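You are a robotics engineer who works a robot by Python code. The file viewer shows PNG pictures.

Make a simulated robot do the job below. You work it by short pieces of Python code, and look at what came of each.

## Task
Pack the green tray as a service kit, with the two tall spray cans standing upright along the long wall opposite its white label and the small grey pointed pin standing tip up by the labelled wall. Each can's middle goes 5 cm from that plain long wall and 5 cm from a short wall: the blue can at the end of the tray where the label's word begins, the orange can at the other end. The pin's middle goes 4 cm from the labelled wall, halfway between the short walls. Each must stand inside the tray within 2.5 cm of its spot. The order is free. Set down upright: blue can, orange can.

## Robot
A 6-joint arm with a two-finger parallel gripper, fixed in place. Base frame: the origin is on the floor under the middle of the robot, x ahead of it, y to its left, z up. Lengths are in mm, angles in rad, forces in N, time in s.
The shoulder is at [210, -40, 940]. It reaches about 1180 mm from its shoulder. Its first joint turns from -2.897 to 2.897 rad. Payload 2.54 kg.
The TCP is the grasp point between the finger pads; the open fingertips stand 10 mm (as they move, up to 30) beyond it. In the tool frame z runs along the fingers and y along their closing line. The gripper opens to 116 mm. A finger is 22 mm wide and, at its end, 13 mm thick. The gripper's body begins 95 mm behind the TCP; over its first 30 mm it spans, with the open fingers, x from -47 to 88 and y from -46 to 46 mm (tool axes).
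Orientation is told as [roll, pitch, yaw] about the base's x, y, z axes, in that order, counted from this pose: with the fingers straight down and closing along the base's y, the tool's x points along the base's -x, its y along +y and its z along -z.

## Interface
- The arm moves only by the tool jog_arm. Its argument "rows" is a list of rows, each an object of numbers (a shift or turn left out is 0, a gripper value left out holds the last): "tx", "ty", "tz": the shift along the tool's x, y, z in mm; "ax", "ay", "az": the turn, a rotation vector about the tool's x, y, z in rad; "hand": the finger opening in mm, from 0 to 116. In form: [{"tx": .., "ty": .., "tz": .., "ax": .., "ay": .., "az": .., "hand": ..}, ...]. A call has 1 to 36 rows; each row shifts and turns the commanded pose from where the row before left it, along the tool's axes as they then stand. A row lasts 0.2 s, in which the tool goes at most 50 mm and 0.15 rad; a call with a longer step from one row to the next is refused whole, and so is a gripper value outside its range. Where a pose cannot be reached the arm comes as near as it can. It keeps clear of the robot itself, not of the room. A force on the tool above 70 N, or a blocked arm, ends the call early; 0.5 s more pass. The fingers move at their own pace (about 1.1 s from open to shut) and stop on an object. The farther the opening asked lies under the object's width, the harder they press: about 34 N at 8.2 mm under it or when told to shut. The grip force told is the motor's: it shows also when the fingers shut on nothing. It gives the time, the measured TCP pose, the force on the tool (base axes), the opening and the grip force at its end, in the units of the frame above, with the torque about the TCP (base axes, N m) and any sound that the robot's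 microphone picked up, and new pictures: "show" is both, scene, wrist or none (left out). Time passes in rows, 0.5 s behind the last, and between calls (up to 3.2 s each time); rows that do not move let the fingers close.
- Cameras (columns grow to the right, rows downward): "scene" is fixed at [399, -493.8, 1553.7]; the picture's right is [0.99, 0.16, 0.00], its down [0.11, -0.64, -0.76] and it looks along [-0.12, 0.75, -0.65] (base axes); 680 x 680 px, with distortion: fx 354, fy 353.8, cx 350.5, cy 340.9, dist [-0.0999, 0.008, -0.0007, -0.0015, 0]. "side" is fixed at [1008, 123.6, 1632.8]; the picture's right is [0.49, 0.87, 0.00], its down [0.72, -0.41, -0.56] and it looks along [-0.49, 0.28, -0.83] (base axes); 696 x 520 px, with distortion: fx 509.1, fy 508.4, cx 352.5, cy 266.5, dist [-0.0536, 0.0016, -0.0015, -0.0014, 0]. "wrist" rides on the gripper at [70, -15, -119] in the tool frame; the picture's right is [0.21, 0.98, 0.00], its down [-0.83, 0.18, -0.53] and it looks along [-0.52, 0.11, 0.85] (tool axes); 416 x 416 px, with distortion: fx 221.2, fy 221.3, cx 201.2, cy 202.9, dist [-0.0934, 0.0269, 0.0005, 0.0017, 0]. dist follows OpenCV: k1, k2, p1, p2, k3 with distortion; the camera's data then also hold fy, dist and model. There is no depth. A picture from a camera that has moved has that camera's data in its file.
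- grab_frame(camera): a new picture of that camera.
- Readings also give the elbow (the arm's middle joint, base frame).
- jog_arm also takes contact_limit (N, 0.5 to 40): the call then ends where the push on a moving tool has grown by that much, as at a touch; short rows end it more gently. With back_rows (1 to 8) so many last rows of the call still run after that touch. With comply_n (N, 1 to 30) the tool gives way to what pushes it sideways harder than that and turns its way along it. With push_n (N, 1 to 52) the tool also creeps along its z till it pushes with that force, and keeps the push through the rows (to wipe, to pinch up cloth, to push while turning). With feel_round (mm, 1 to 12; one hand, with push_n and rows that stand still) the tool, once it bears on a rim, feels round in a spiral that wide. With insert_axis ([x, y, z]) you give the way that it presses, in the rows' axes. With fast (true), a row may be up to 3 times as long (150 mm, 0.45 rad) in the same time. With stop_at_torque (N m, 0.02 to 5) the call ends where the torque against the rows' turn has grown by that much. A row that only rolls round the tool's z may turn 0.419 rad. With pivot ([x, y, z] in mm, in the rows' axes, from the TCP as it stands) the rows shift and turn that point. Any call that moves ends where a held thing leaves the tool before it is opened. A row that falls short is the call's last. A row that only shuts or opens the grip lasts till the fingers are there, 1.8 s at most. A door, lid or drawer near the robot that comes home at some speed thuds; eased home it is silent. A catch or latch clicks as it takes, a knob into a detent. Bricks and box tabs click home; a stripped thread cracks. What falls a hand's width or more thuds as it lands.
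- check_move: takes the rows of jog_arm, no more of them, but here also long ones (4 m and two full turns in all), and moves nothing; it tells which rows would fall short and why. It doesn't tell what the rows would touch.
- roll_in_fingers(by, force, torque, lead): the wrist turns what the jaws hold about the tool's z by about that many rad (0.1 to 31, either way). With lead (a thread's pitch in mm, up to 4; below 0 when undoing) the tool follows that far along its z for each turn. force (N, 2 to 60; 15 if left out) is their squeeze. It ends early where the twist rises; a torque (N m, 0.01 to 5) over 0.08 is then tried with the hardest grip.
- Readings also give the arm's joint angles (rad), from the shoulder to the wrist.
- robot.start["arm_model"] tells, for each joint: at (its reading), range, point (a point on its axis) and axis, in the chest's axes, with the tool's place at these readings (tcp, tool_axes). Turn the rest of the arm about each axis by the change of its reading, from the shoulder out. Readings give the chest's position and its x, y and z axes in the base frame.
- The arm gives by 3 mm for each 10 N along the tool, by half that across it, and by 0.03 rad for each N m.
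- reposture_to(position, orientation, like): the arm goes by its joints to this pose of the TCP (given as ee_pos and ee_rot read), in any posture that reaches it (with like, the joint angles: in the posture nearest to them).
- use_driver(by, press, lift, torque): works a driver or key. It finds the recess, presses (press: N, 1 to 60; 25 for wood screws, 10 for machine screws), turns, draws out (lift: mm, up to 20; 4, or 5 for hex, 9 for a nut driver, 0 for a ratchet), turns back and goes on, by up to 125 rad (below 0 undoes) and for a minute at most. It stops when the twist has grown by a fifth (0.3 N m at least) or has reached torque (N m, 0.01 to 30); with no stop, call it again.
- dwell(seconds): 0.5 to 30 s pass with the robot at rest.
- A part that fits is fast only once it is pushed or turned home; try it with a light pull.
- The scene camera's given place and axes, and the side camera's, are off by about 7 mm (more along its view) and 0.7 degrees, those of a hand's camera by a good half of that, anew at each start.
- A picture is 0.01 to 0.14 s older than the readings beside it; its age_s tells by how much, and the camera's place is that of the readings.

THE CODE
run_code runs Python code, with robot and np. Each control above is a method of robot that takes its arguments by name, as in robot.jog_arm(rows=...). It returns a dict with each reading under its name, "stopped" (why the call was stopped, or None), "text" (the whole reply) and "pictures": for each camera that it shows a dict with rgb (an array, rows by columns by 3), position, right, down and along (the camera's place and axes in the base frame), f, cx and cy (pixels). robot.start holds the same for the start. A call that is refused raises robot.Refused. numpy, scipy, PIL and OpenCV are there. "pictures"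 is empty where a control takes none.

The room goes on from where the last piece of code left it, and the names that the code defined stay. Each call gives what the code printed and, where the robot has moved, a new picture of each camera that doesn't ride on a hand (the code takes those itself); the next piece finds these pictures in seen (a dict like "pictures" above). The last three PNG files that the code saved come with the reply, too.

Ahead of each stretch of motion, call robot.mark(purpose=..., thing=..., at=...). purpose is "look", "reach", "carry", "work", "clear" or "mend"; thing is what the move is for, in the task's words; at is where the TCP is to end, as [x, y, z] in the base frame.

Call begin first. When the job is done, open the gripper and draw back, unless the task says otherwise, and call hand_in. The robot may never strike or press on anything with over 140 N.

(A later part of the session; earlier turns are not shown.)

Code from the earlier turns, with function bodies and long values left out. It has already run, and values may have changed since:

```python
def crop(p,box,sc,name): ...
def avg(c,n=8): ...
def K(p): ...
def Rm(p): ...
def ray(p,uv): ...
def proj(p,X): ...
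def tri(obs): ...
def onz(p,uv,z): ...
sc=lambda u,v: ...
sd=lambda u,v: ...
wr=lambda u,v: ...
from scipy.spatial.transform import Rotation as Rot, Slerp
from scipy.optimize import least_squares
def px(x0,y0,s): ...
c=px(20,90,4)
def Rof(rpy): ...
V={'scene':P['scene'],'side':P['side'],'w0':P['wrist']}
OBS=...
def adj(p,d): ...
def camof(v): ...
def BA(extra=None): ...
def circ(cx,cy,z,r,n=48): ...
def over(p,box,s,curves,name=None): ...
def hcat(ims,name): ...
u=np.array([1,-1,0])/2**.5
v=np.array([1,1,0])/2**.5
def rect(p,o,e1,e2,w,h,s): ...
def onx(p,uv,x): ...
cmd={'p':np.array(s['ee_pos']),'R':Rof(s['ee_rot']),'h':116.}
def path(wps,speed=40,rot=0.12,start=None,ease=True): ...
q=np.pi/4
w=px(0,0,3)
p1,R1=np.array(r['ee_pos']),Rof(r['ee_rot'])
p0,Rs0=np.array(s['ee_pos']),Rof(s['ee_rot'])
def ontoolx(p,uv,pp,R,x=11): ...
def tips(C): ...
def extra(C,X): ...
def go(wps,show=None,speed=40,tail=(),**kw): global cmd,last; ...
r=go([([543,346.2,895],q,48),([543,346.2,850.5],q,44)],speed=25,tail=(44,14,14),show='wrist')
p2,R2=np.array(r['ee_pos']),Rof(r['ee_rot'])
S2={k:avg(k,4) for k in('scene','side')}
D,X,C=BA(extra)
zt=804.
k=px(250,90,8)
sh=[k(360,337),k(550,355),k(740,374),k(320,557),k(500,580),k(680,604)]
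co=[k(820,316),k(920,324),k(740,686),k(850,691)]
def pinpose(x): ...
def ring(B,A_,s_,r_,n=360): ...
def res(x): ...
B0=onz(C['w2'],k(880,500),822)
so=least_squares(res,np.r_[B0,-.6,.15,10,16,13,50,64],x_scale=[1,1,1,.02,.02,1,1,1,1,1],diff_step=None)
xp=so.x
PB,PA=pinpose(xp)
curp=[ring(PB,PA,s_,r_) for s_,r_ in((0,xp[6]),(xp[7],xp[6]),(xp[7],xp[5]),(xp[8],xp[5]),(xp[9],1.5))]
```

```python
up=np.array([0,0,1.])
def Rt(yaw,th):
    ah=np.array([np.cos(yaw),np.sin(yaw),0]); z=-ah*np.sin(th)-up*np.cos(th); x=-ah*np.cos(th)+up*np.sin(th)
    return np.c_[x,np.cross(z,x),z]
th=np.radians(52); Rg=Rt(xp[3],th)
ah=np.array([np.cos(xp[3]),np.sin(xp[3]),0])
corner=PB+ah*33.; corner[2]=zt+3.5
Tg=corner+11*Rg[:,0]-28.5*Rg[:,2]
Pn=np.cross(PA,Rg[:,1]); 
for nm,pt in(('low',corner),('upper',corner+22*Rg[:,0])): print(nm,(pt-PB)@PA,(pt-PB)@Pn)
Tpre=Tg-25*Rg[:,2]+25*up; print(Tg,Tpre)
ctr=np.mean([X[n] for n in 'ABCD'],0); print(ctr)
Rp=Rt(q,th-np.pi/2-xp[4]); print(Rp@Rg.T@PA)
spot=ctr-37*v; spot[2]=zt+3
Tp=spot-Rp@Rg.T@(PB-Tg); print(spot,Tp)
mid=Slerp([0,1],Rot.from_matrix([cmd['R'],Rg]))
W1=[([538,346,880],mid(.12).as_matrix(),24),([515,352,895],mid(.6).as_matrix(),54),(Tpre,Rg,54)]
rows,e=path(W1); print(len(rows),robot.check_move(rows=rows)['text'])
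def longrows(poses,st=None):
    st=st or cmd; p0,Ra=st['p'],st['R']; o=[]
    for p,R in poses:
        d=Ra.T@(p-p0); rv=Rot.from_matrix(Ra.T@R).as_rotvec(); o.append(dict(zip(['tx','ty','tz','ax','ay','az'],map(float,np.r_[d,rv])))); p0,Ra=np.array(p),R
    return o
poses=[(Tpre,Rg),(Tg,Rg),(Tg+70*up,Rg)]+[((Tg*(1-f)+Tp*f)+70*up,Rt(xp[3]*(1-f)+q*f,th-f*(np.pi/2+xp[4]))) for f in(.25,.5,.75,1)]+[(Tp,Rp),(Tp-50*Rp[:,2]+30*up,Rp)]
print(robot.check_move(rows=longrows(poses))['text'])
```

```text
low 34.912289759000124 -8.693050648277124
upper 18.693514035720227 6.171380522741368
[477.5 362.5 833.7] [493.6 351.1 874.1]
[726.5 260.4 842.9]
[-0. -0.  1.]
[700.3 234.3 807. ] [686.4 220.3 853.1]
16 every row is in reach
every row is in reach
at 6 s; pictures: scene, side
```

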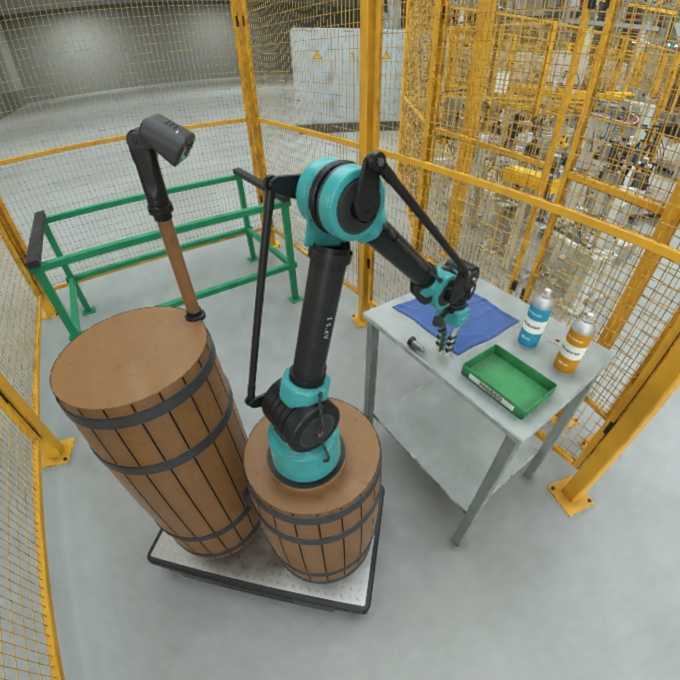

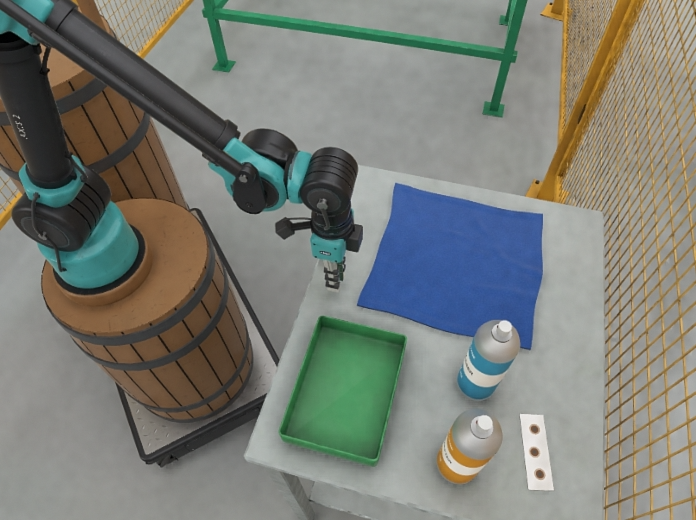

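```python
robot.mark(purpose='mend',thing='grey pointed pin',at=Tg.round(1).tolist())
r=go(W1,speed=25)
V['w3']=avg('wrist',4); p3,R3=np.array(r['ee_pos']),Rof(r['ee_rot'])
print(p3-cmd['p'],np.degrees(Rot.from_matrix(R3@Rg.T).as_rotvec()))
over(adj(V['w3'],D[2]),(0,0,416,416),3,curp,'a.png')
crop(V['w3'],(140,110,270,270),8,'b.png')
hcat([over(adj(avg('scene',3),D[0]),(390,300,480,380),9,curp),over(adj(avg('side',3),D[1]),(285,200,365,300),8,curp)],'c.png')
```

```text
t: 9.0
ee_pos: [493.8, 348.7, 876.3]
ee_rot: [0.006, 0.904, -0.615]
force: [0.6, 0.5, -0.7]
torque: [0.0, 0.02, 0.0]
width: 52.6
gripper_force: 0.1
joint angles: [-0.564, 0.424, 0.0, 2.505, 0.867, 1.871, 1.319]
elbow: [364.2, 57.6, 1345.5]
joints allow a turn about the tool's z of: [1.571, -4.189]
chest position: [210.7, -0.3, 939.1]
chest axes: [[1.0, 0.0, -0.0008], [0.0, 1.0, -0.0005], [0.0008, 0.0005, 1.0]]
[ 0.2 -2.4  2.2] [ 0.1 -0.3 -0.3]
at 9 s; pictures: scene, side, a.png, b.png, c.png
```

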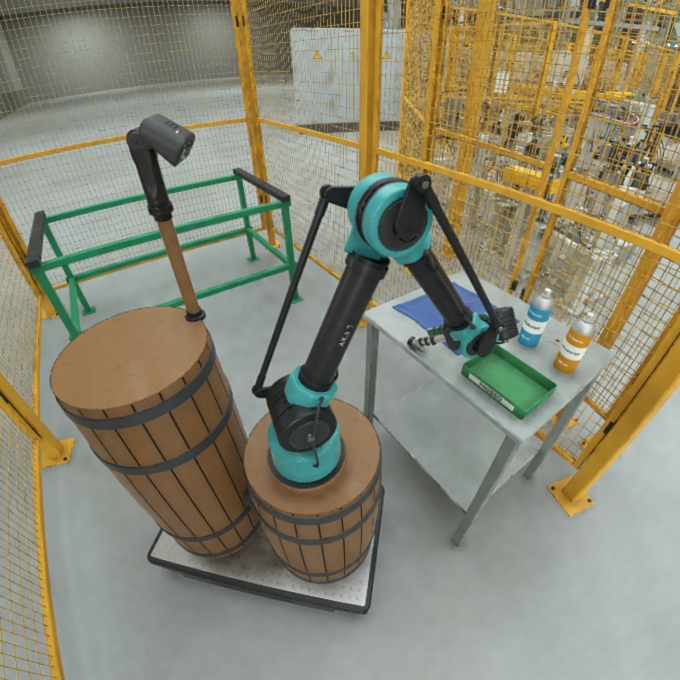

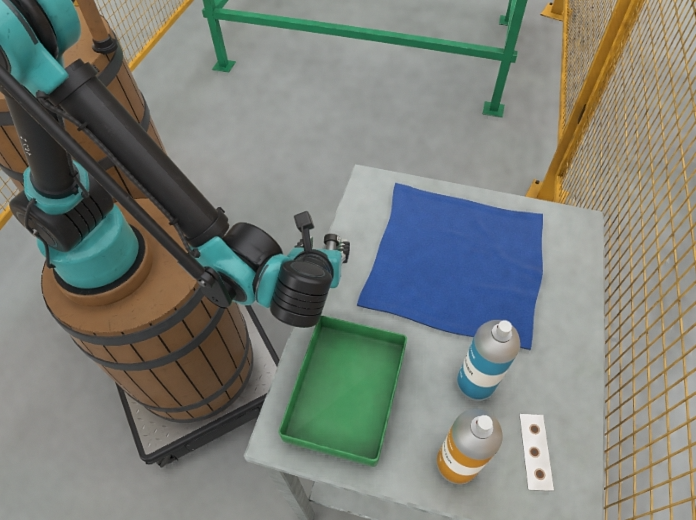

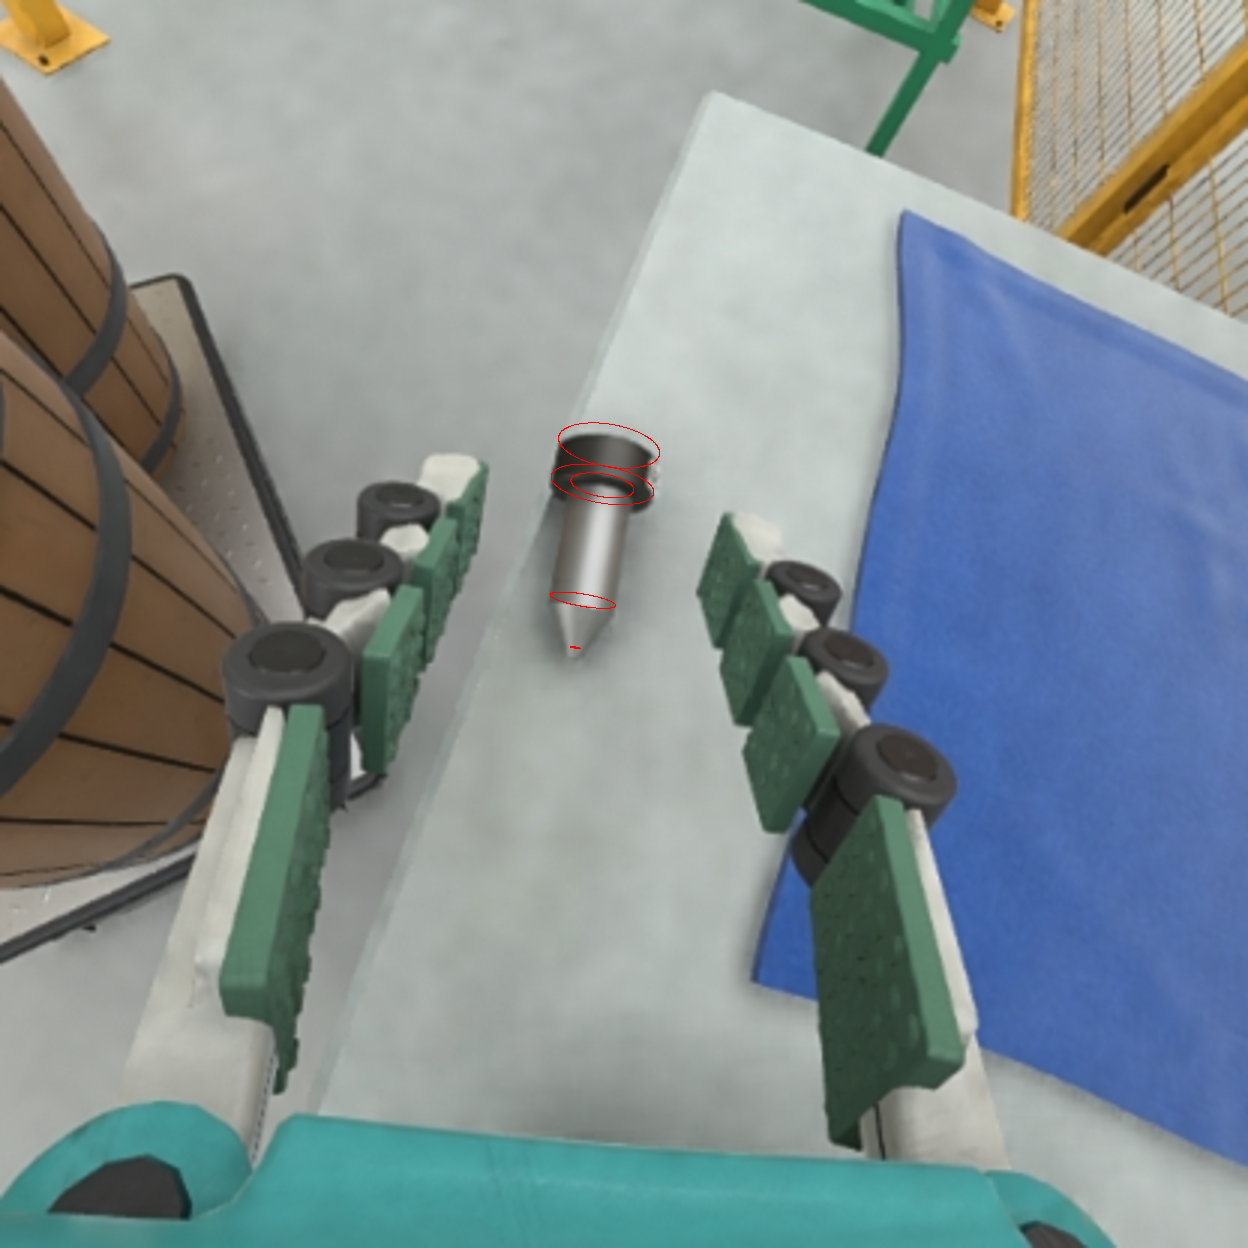

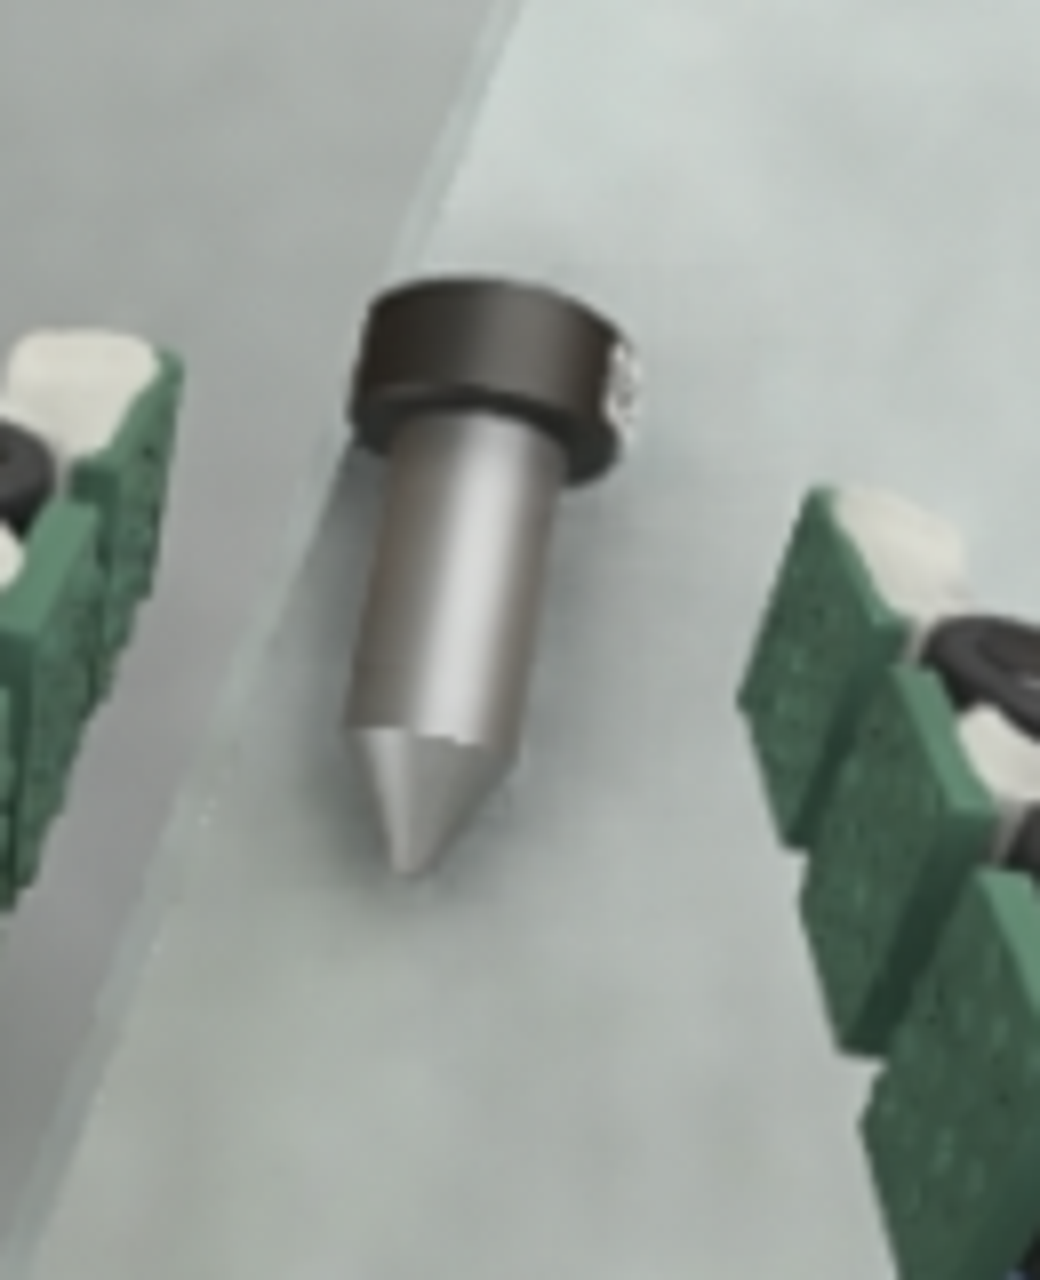

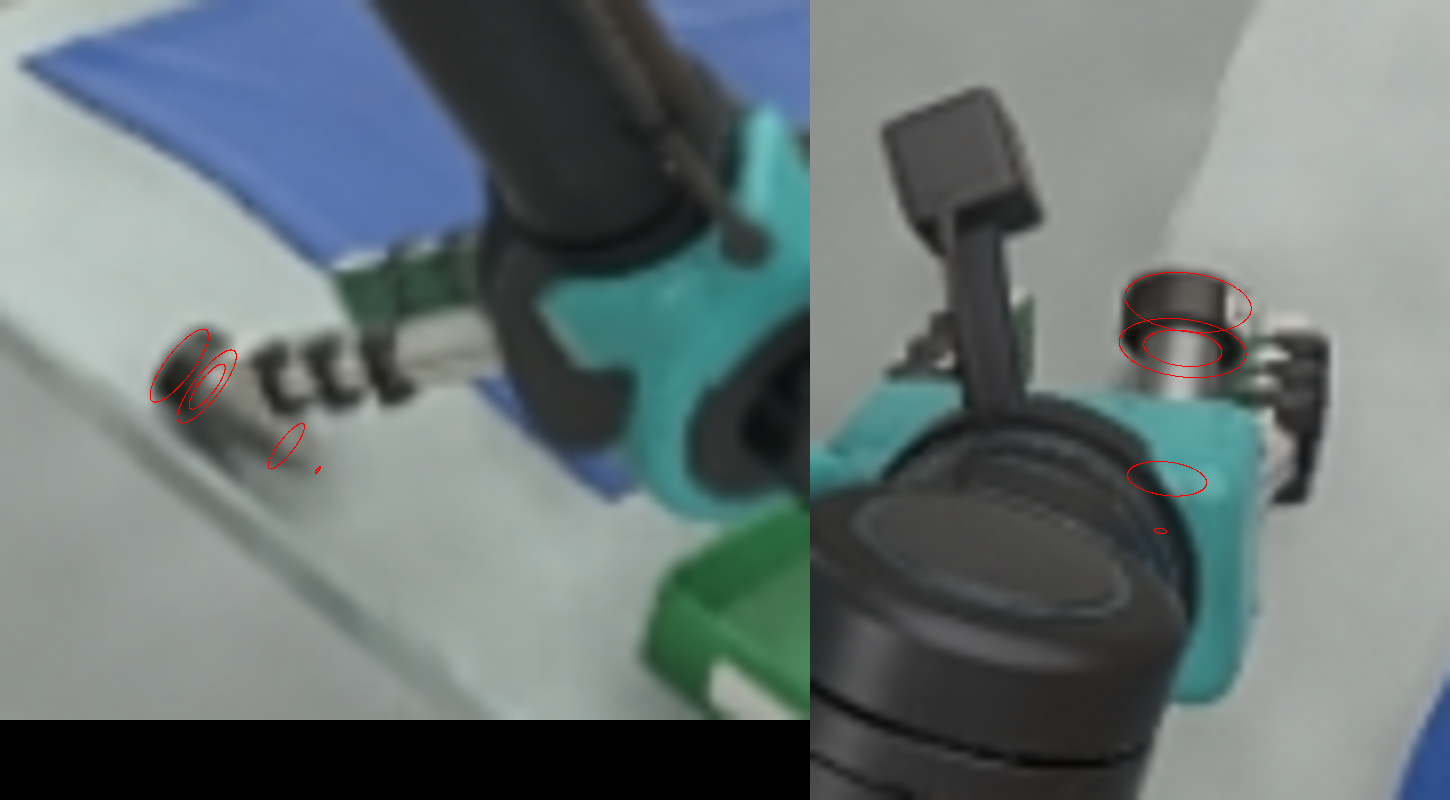

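```python
m=px(140,110,8)
OBS['cl1']['w3']=w(752,980); OBS['cl4']['w3']=w(904,209); OBS['t1']['w3']=w(715,91)
OBS['tip2']={'w2':k(156,428),'w3':m(406,872)}
def tips(C): return [ontoolx(C['w0'],c(331,260),p0,Rs0),ontoolx(C['w0'],c(1097,416),p0,Rs0),ontoolx(C['w1'],w(481,462),p1,R1),ontoolx(C['w1'],w(731,514),p1,R1),ontoolx(C['w3'],m(812,486),p3,R3),ontoolx(C['w3'],m(736,700),p3,R3,-11)]
D,X,C=BA(extra); print(tips(C))
sh3=[m(388,460),m(368,600),m(347,720),m(567,480),m(547,600),m(521,750)]; co3=[m(366,325),m(351,405)]
def res(x):
    B,A_=pinpose(x); rs,rc,hc,hs,L,z0=x[5:]; o=[]
    for p,pts_,rr in((C['w2'],sh,rs),(C['w2'],co,rc),(C['w3'],sh3,rs),(C['w3'],co3,rc)):
        for uv in pts_:
            oo,d=ray(p,uv); n=np.cross(d,A_); n/=np.linalg.norm(n); o.append((abs((B-oo)@n)-rr)/.3)
    for vv in('w2','w3'): o+=list((proj(C[vv],B+L*A_)[0]-OBS['tip2'][vv])/.4)
    for vv,s_,rr,pts_ in(('w2',hs,rs,[k(351,400),k(338,480)]),('w2',hc,rs,[k(790,450),k(765,550)]),('w2',hc,rc,[k(832,420),k(812,550)]),('w2',0,rc,[k(997,450),k(965,580)]),('w3',hs,rs,[m(435,736)]),('w3',hc,rs,[m(485,412)]),('w3',0,rc,[m(500,277)])):
        mm=proj(C[vv],ring(B,A_,s_,rr,1500))
        for uv in pts_: o.append(np.linalg.norm(mm-uv,axis=1).min()/.5)
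    ti=x[4]
    o+=[(B[2]-hc*np.sin(ti)-rc*np.cos(ti)-z0)/.3,(B[2]-hs*np.sin(ti)-rs*np.cos(ti)-z0)/.3]
    return o
x0=np.r_[xp,804]; x0[:3]+=X['tip2']-(PB+xp[9]*PA)
so=least_squares(res,x0,x_scale=[1,1,1,.02,.02,1,1,1,1,1,1]); print(so.x.round(3).tolist(),so.cost)
```

```text
A [597.7 282.  840.3] {'scene': array([-0.9,  0.4]), 'side': array([ 0.2, -0. ]), 'w0': array([ 0.6, -0.2]), 'w1': array([0.4, 1.6]), 'w2': array([-0.4, -0.5])}
B [705.7 390.1 840.2] {'scene': array([-0. , -0.1]), 'side': array([0. , 0.2]), 'w0': array([ 0.3, -0.1]), 'w2': array([-0.1, -0.1])}
C [856.3 239.2 839.7] {'scene': array([-0., -0.]), 'side': array([-0.2, -0.1]), 'w0': array([0.1, 0.4])}
D [747.5 131.2 839.6] {'scene': array([ 0.3, -0.2]), 'side': array([ 0., -0.]), 'w0': array([-0.3,  0.1])}
pin [543.4 345.2 865.3] {'scene': array([0.3, 0.6]), 'side': array([0. , 0.2]), 'w0': array([-0.2,  0.5]), 'w1': array([0.4, 0. ])}
blue [ 825.8  458.1 1013.6] {'scene': array([0.1, 0.1]), 'side': array([ 0. , -0.1])}
orange [ 917.4  352.3 1014. ] {'scene': array([0.1, 0.1]), 'side': array([ 0. , -0.1])}
cl1 [591.9 358.1 805. ] {'scene': array([-0.2,  0.4]), 'side': array([-0.4,  0.3]), 'w0': array([ 0.1, -0.1]), 'w1': array([0.3, 0.2]), 'w3': array([0. , 0.1])}
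cl2 [826.6 582.  805.4] {'scene': array([-0.1, -0.1]), 'side': array([ 0.4, -0.3]), 'w0': array([-0.3,  0.1]), 'w1': array([ 0.3, -0.3]), 'w2': array([-0.4, -0.3])}
cl3 [599.5 811.8 805.7] {'scene': array([-0.2,  0.4]), 'side': array([0.1, 0.1]), 'w0': array([ 0.1, -0. ])}
cl4 [363.9 589.  804.8] {'scene': array([-0.2, -0.1]), 'side': array([-0.4,  0. ]), 'w0': array([0.4, 0.2]), 'w1': array([-0.2, -0. ]), 'w3': array([-0.1,  0. ])}
t1 [264.3 545.1 798.8] {'scene': array([ 0.2, -0.6]), 'side': array([ 0.4, -0.1]), 'w0': array([-0.3, -0. ]), 'w3': array([-0.1, -0.2])}
t2 [657.8 931.2 803.6] {'scene': array([ 0. , -0.6]), 'side': array([-0.1,  0.1])}
t3 [739.6  65.7 802.4] {'scene': array([ 0.2, -0.5]), 'side': array([-0.2, -0. ])}
tip2 [489.4 353.  811.8] {'w2': array([-0.1,  0. ]), 'w3': array([-0. , -0.1])}
[[1.0, 1.14, -1.4, 0.03, 0.45, 0.17], [-2.99, -3.76, 1.38, 0.16, 0.31, -0.54], [1.22, -0.71, 8.74, 0.31, -0.17, 0.07]] 24.886031842828686
[array([ 11. , -61.1,  12.1]), array([11. , 60.6, 11.1]), array([ 11. , -29. ,  30.7]), array([11. , 29.4, 30.6]), array([11. , 25.7, 31.4]), array([-11. ,  25.4,  31.1])]
[438.156, 390.265, 819.317, -0.618, 0.159, 9.886, 15.834, 13.003, 49.416, 63.401, 801.68] 10.287879350318628
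at 9 s; pictures: none, as the robot has not moved
```

```python
xp=so.x[:10]; zt=so.x[10]; PB,PA=pinpose(xp)
curp=[ring(PB,PA,s_,r_) for s_,r_ in((0,xp[6]),(xp[7],xp[6]),(xp[7],xp[5]),(xp[8],xp[5]),(xp[9],1.5))]
ah=np.array([np.cos(xp[3]),np.sin(xp[3]),0])
corner=PB+ah*33.; corner[2]=zt+3.0
Tg=corner+11*Rg[:,0]-30.7*Rg[:,2]+0.5*Rg[:,1]
err=p3-cmd['p']; print(Tg)
robot.mark(purpose='mend',thing='grey pointed pin',at=Tg.round(1).tolist())
r=go([(Tg-err,Rg,42)],speed=12,contact_limit=6)
V['w4']=avg('wrist',3); p4,R4=np.array(r['ee_pos']),Rof(r['ee_rot']); print(R4.T@(p4-Tg))
over(adj(V['w4'],D[2]),(100,80,300,300),5,curp,'a.png')
```

```text
[479.6 361.5 832.2]
t: 11.5
ee_pos: [477.7, 362.8, 831.8]
ee_rot: [-0.001, 0.907, -0.618]
force: [1.1, 0.5, -0.3]
torque: [-0.01, -0.02, 0.02]
width: 42.6
gripper_force: 0.1
joint angles: [-0.599, 0.517, 0.0, 2.623, 0.876, 1.848, 1.346]
elbow: [391.2, 85.9, 1326.2]
joints allow a turn about the tool's z of: [1.571, -4.363]
chest position: [210.7, -0.2, 939.1]
chest axes: [[1.0, 0.0, -0.0008], [0.0, 1.0, -0.0007], [0.0008, 0.0007, 1.0]]
[ 1.  -0.   2.1]
at 12 s; pictures: scene, side, a.png
```

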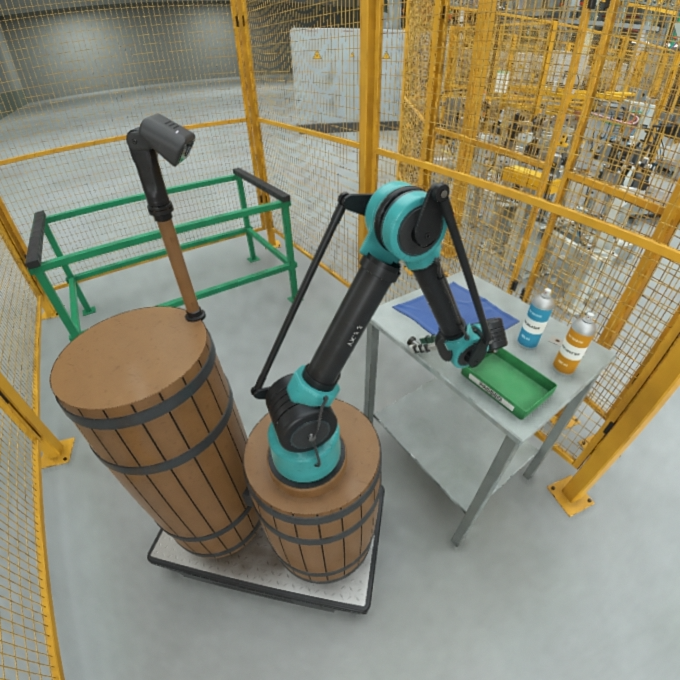

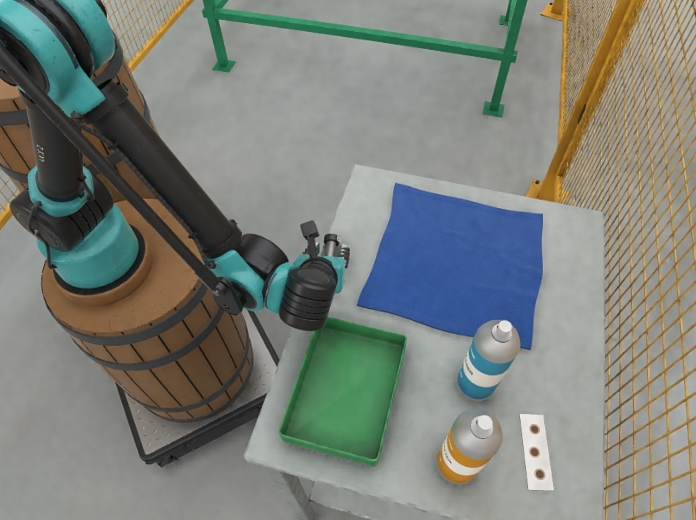

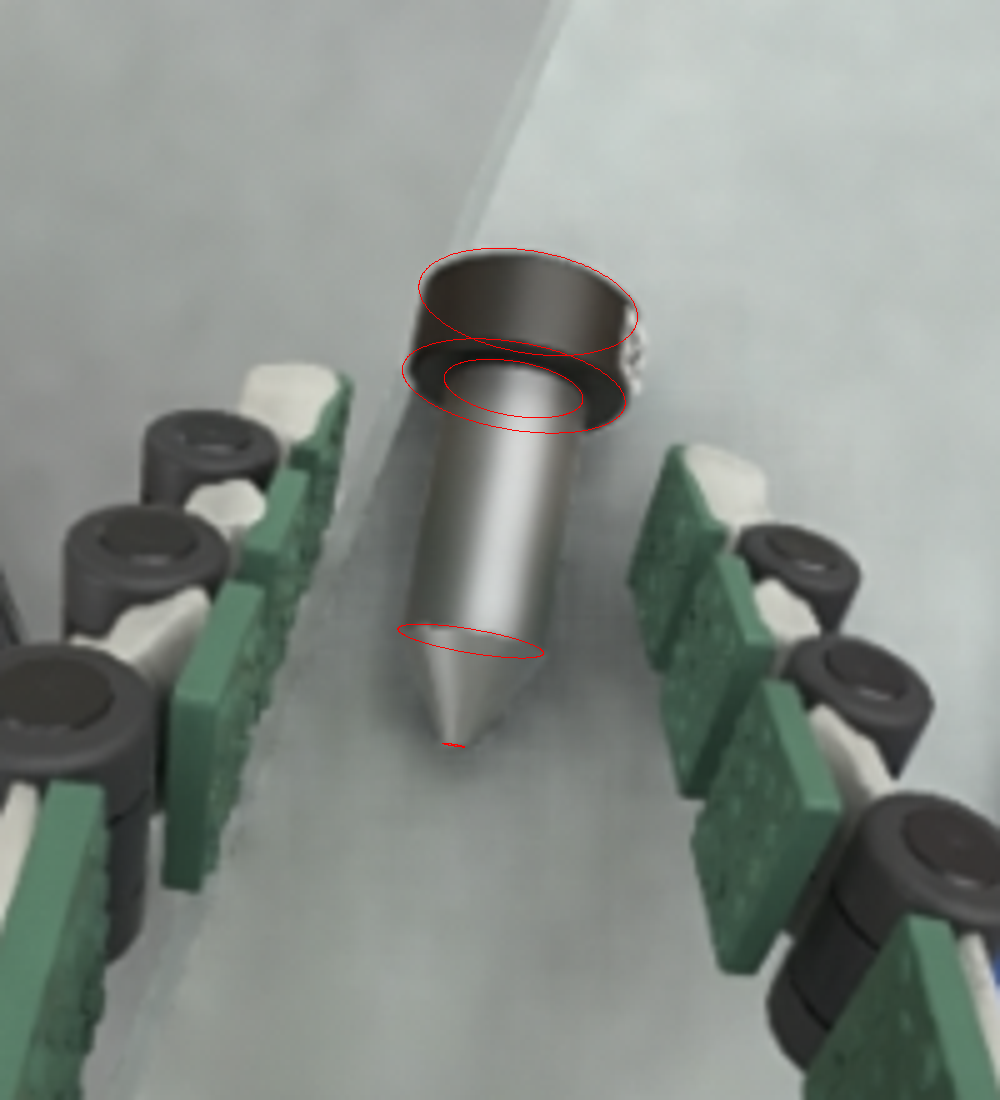

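```python
r=go([],tail=(33,26,21,17,13,13))
V['w5']=avg('wrist',3); p5,R5=np.array(r['ee_pos']),Rof(r['ee_rot'])
over(adj(V['w5'],D[2]),(100,80,300,300),5,curp,'a.png')
```

```text
t: 14.3
ee_pos: [477.5, 362.7, 831.4]
ee_rot: [0.0, 0.906, -0.616]
force: [1.0, -1.0, 2.1]
mean force: [-0.04, 0.12, 0.53]
torque: [0.01, 0.02, 0.01]
width: 19.6
gripper_force: 20.0
joint angles: [-0.599, 0.515, 0.0, 2.623, 0.874, 1.847, 1.346]
elbow: [391.2, 85.9, 1326.2]
joints allow a turn about the tool's z of: [1.571, -4.363]
chest position: [210.7, -0.2, 939.1]
chest axes: [[1.0, 0.0, -0.0008], [0.0, 1.0, -0.0006], [0.0008, 0.0006, 1.0]]
at 14 s; pictures: scene, side, a.png
```

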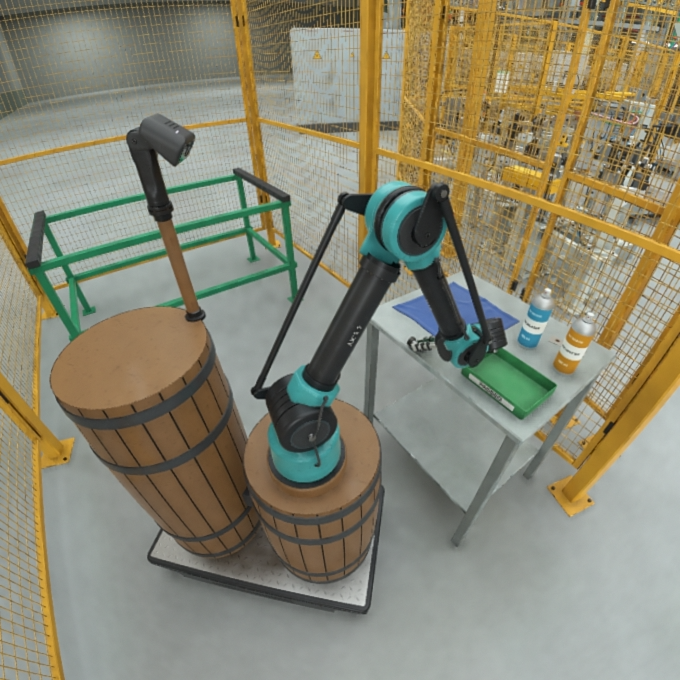

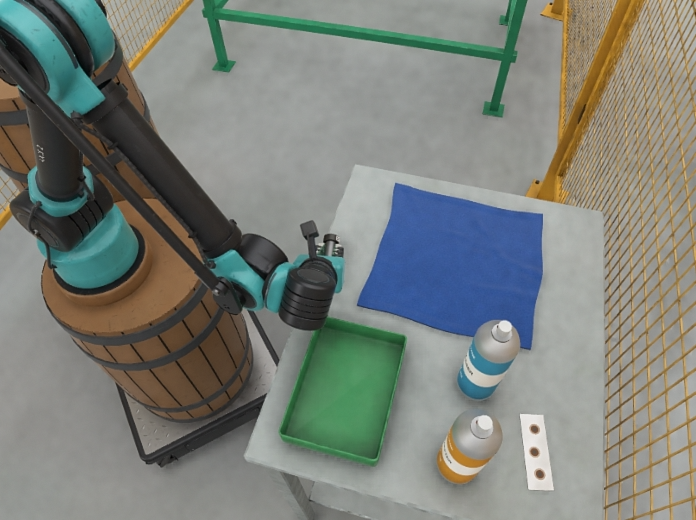

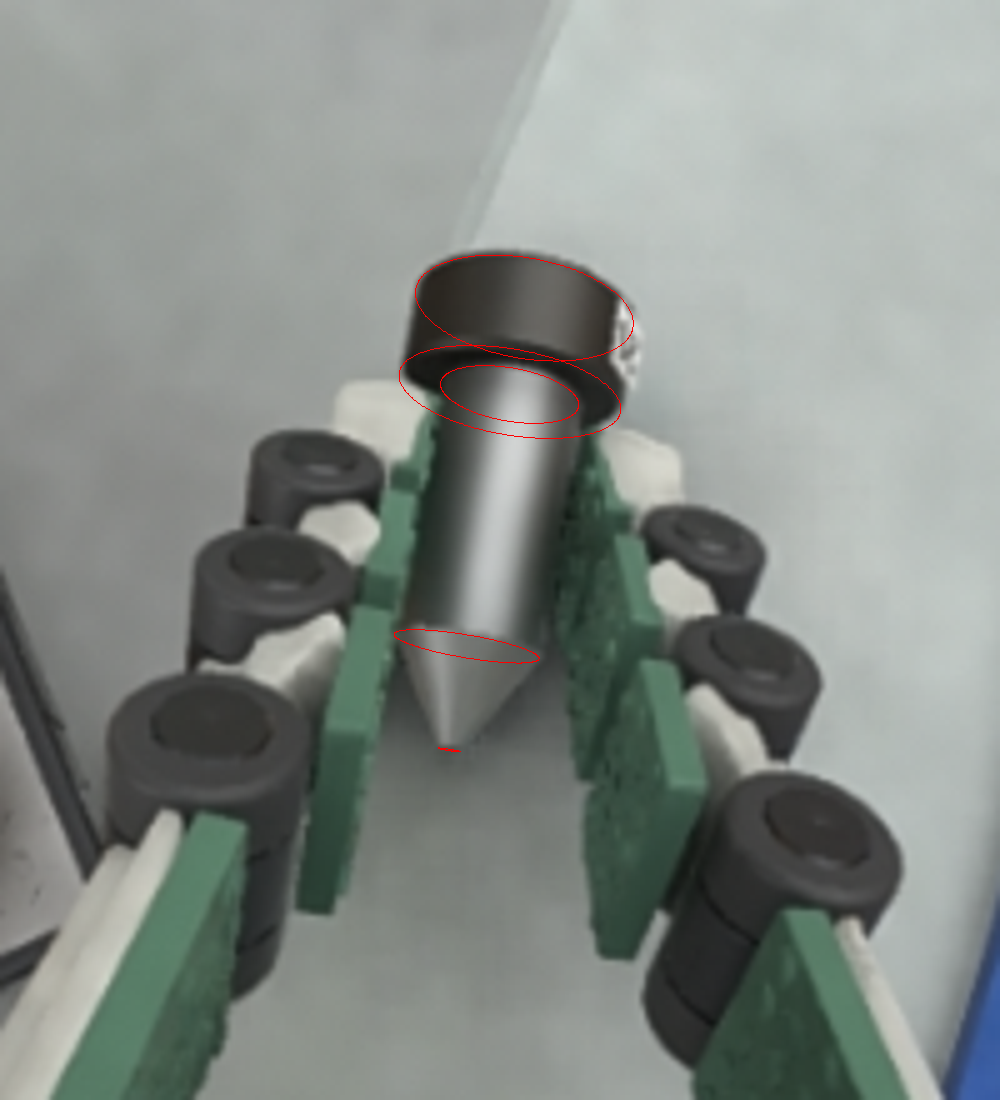

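```python
pb_t=R5.T@(PB-p5); pa_t=R5.T@PA; print(pb_t,pa_t.round(3).tolist())
pb_t[1]=0
ang=np.arctan2(-pa_t[0],-pa_t[2]); Rp=Rt(q,-ang); print(np.degrees(ang),(Rp@pa_t).round(3).tolist())
ctr=np.mean([X[n] for n in 'ABCD'],0)
spot=ctr-36.5*v; spot[2]=zt+3
Tp=spot-Rp@pb_t; print(spot,Tp)
sl=Slerp([0,1],Rot.from_matrix([Rg,Rp])); sm=lambda f: sl(f).as_matrix()
cmd['h']=9.
W=[(cmd['p']+45*up+6*v,Rg,9,20),(np.r_[(cmd['p']*.8+Tp*.2+15*v)[:2],915],sm(.2),9),(np.r_[(Tp-15*u)[:2],925],sm(.95),9),(Tp+50*up,Rp,9,20),(Tp+18*up,Rp,9,20)]
rows,e=path(W,35); print(len(rows)); ck=robot.check_move(rows=rows)['text']; print(ck)
if ck.startswith('every'):
    robot.mark(purpose='carry',thing='grey pointed pin',at=Tp.round(1).tolist())
    r=go(W,speed=35)
    V['w6']=avg('wrist',3); p6,R6=np.array(r['ee_pos']),Rof(r['ee_rot'])
    def pincur(B,A_): return [ring(B,A_,s_,r_) for s_,r_ in((0,xp[6]),(xp[7],xp[6]),(xp[7],xp[5]),(xp[8],xp[5]),(xp[9],1.5))]
    cc=pincur(p6+R6@pb_t,R6@pa_t)+[np.array([X[n] for n in 'ABCDA'])]
    over(adj(V['w6'],D[2]),(0,0,416,416),3,cc[:-1],'a.png')
    hcat([over(adj(avg('scene',3),D[0]),(450,330,565,425),7,cc),over(adj(avg('side',3),D[1]),(260,305,420,475),5,cc)],'c.png')
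```

```text
[20.1 -0.2 45.3] [-0.734, -0.002, -0.679]
47.196527678748765 [0.001, -0.001, 1.0]
[701.  234.8 804.7] [687.2 221.  850.2]
24
every row is in reach
t: 19.5
ee_pos: [688.5, 219.7, 870.3]
ee_rot: [-0.001, -0.823, 0.783]
force: [-0.4, -0.2, -1.7]
torque: [0.0, 0.06, -0.06]
width: 19.6
gripper_force: 33.9
joint angles: [-0.361, 0.169, 0.0, 2.616, 0.417, 0.838, -0.586]
elbow: [282.1, -14.7, 1378.1]
joints allow a turn about the tool's z of: [3.491, -2.443]
chest position: [211.0, 1.2, 938.3]
chest axes: [[1.0, 0.0, -0.0008], [0.0, 1.0, -0.0002], [0.0008, 0.0002, 1.0]]
at 20 s; pictures: scene, side, a.png, c.png
```

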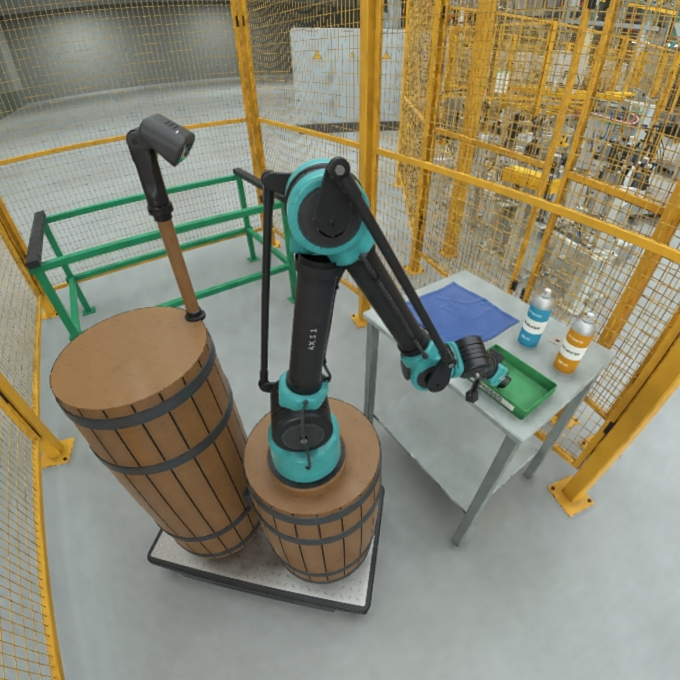

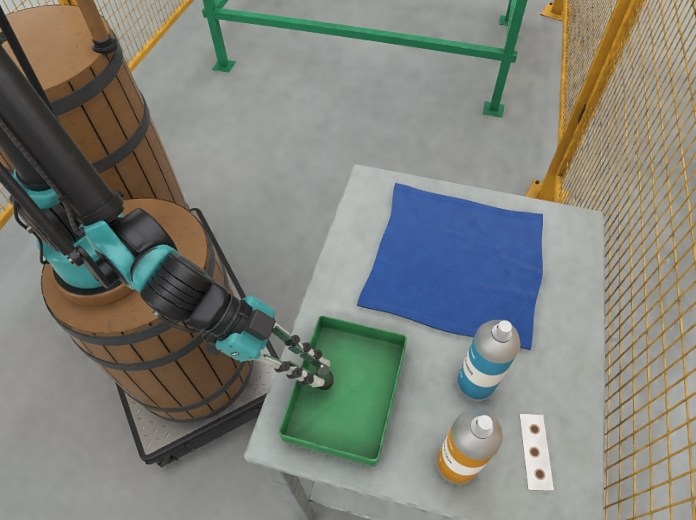

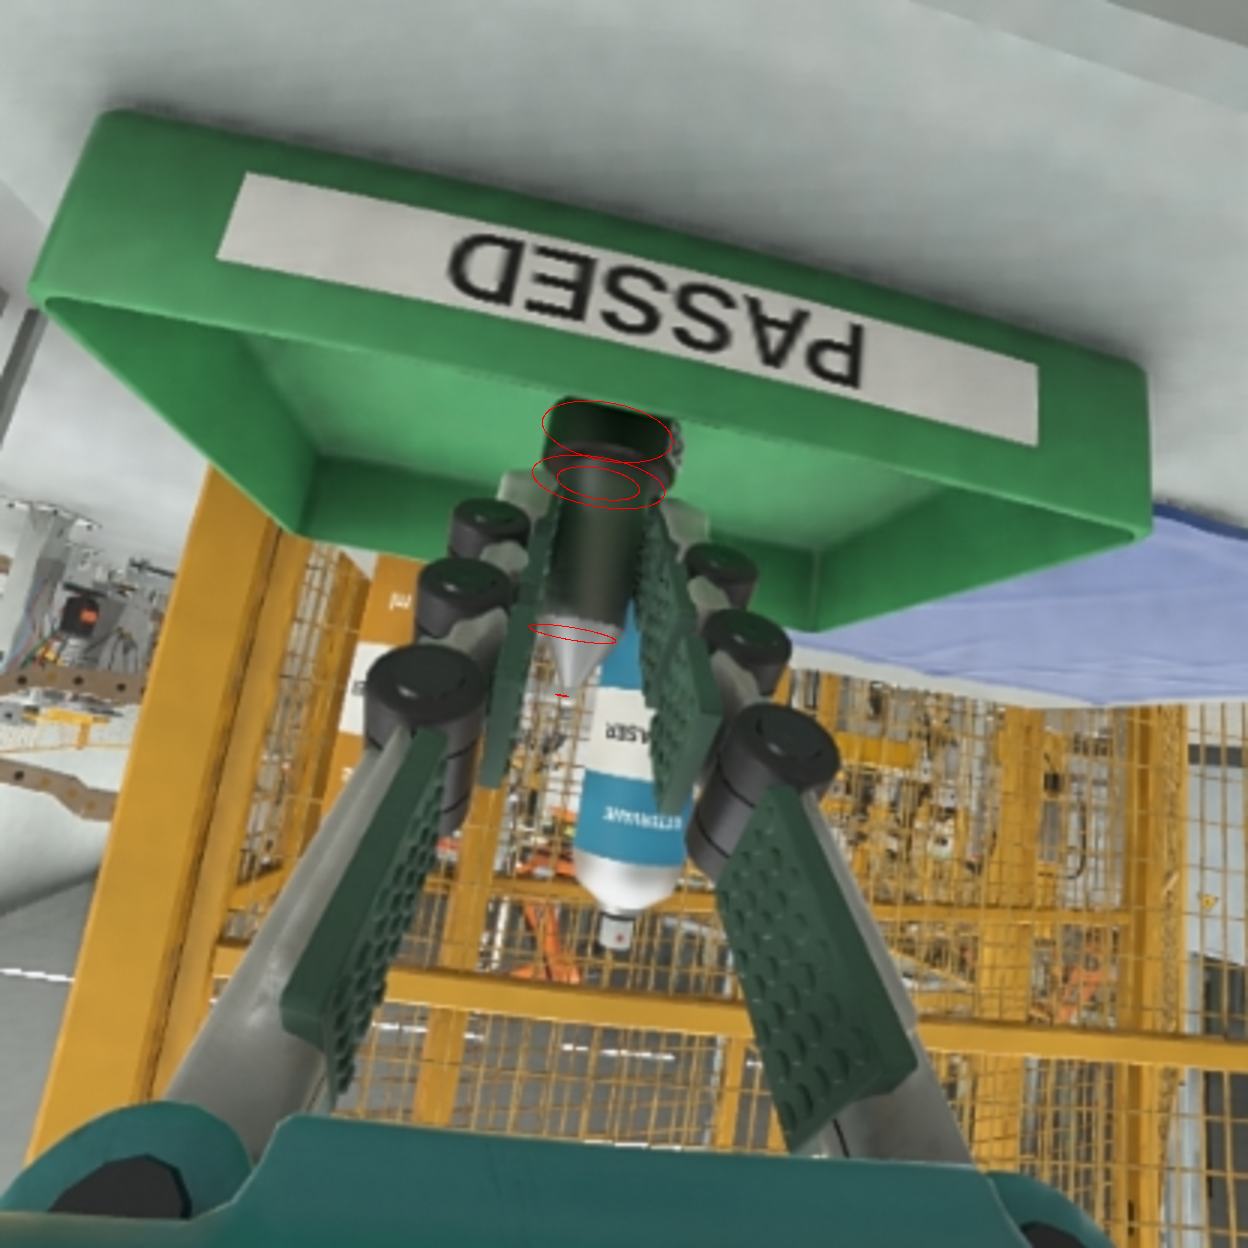

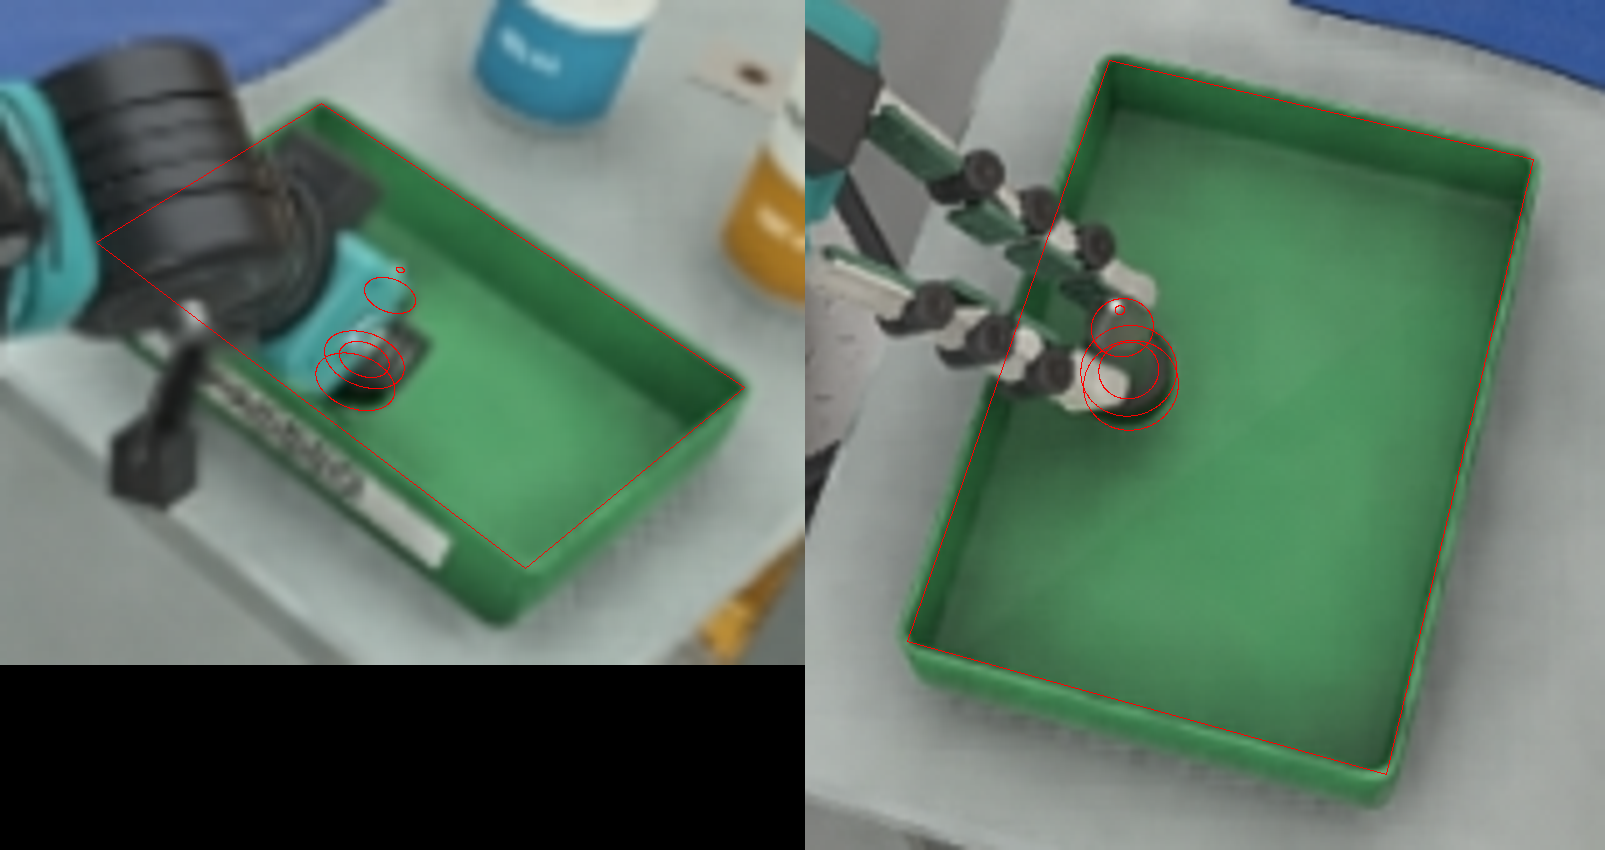

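```python
robot.mark(purpose='carry',thing='grey pointed pin',at=Tp.round(1).tolist())
r=go([(Tp+3*up+1.5*v,Rp,9,5),(Tp-7*up+1.5*v,Rp,9,1.5)],contact_limit=3)
print(r['stopped'])
hcat([over(avg('wrist',3),(0,0,416,416),2,[]),over(avg('side',3),(260,305,420,475),5,[])],'c.png')
```

```text
t: 21.9
ee_pos: [685.7, 219.7, 852.0]
ee_rot: [0.001, -0.823, 0.783]
force: [-0.4, 0.3, -1.1]
torque: [-0.01, 0.04, 0.0]
width: 19.6
gripper_force: 33.3
joint angles: [-0.363, 0.229, 0.0, 2.69, 0.417, 0.836, -0.585]
elbow: [303.8, -4.3, 1374.5]
joints allow a turn about the tool's z of: [3.491, -2.443]
chest position: [211.0, 1.2, 938.4]
chest axes: [[1.0, 0.0, -0.0007], [0.0, 1.0, -0.0002], [0.0007, 0.0002, 1.0]]
stopped in row 9: the force on the tool changed by as much as was asked; the commanded pose now lies on the row's line, as far along as the tool got
stopped in row 9: the force on the tool changed by as much as was asked; the commanded pose now lies on the row's line, as far along as the tool got
at 22 s; pictures: scene, side, c.png
```

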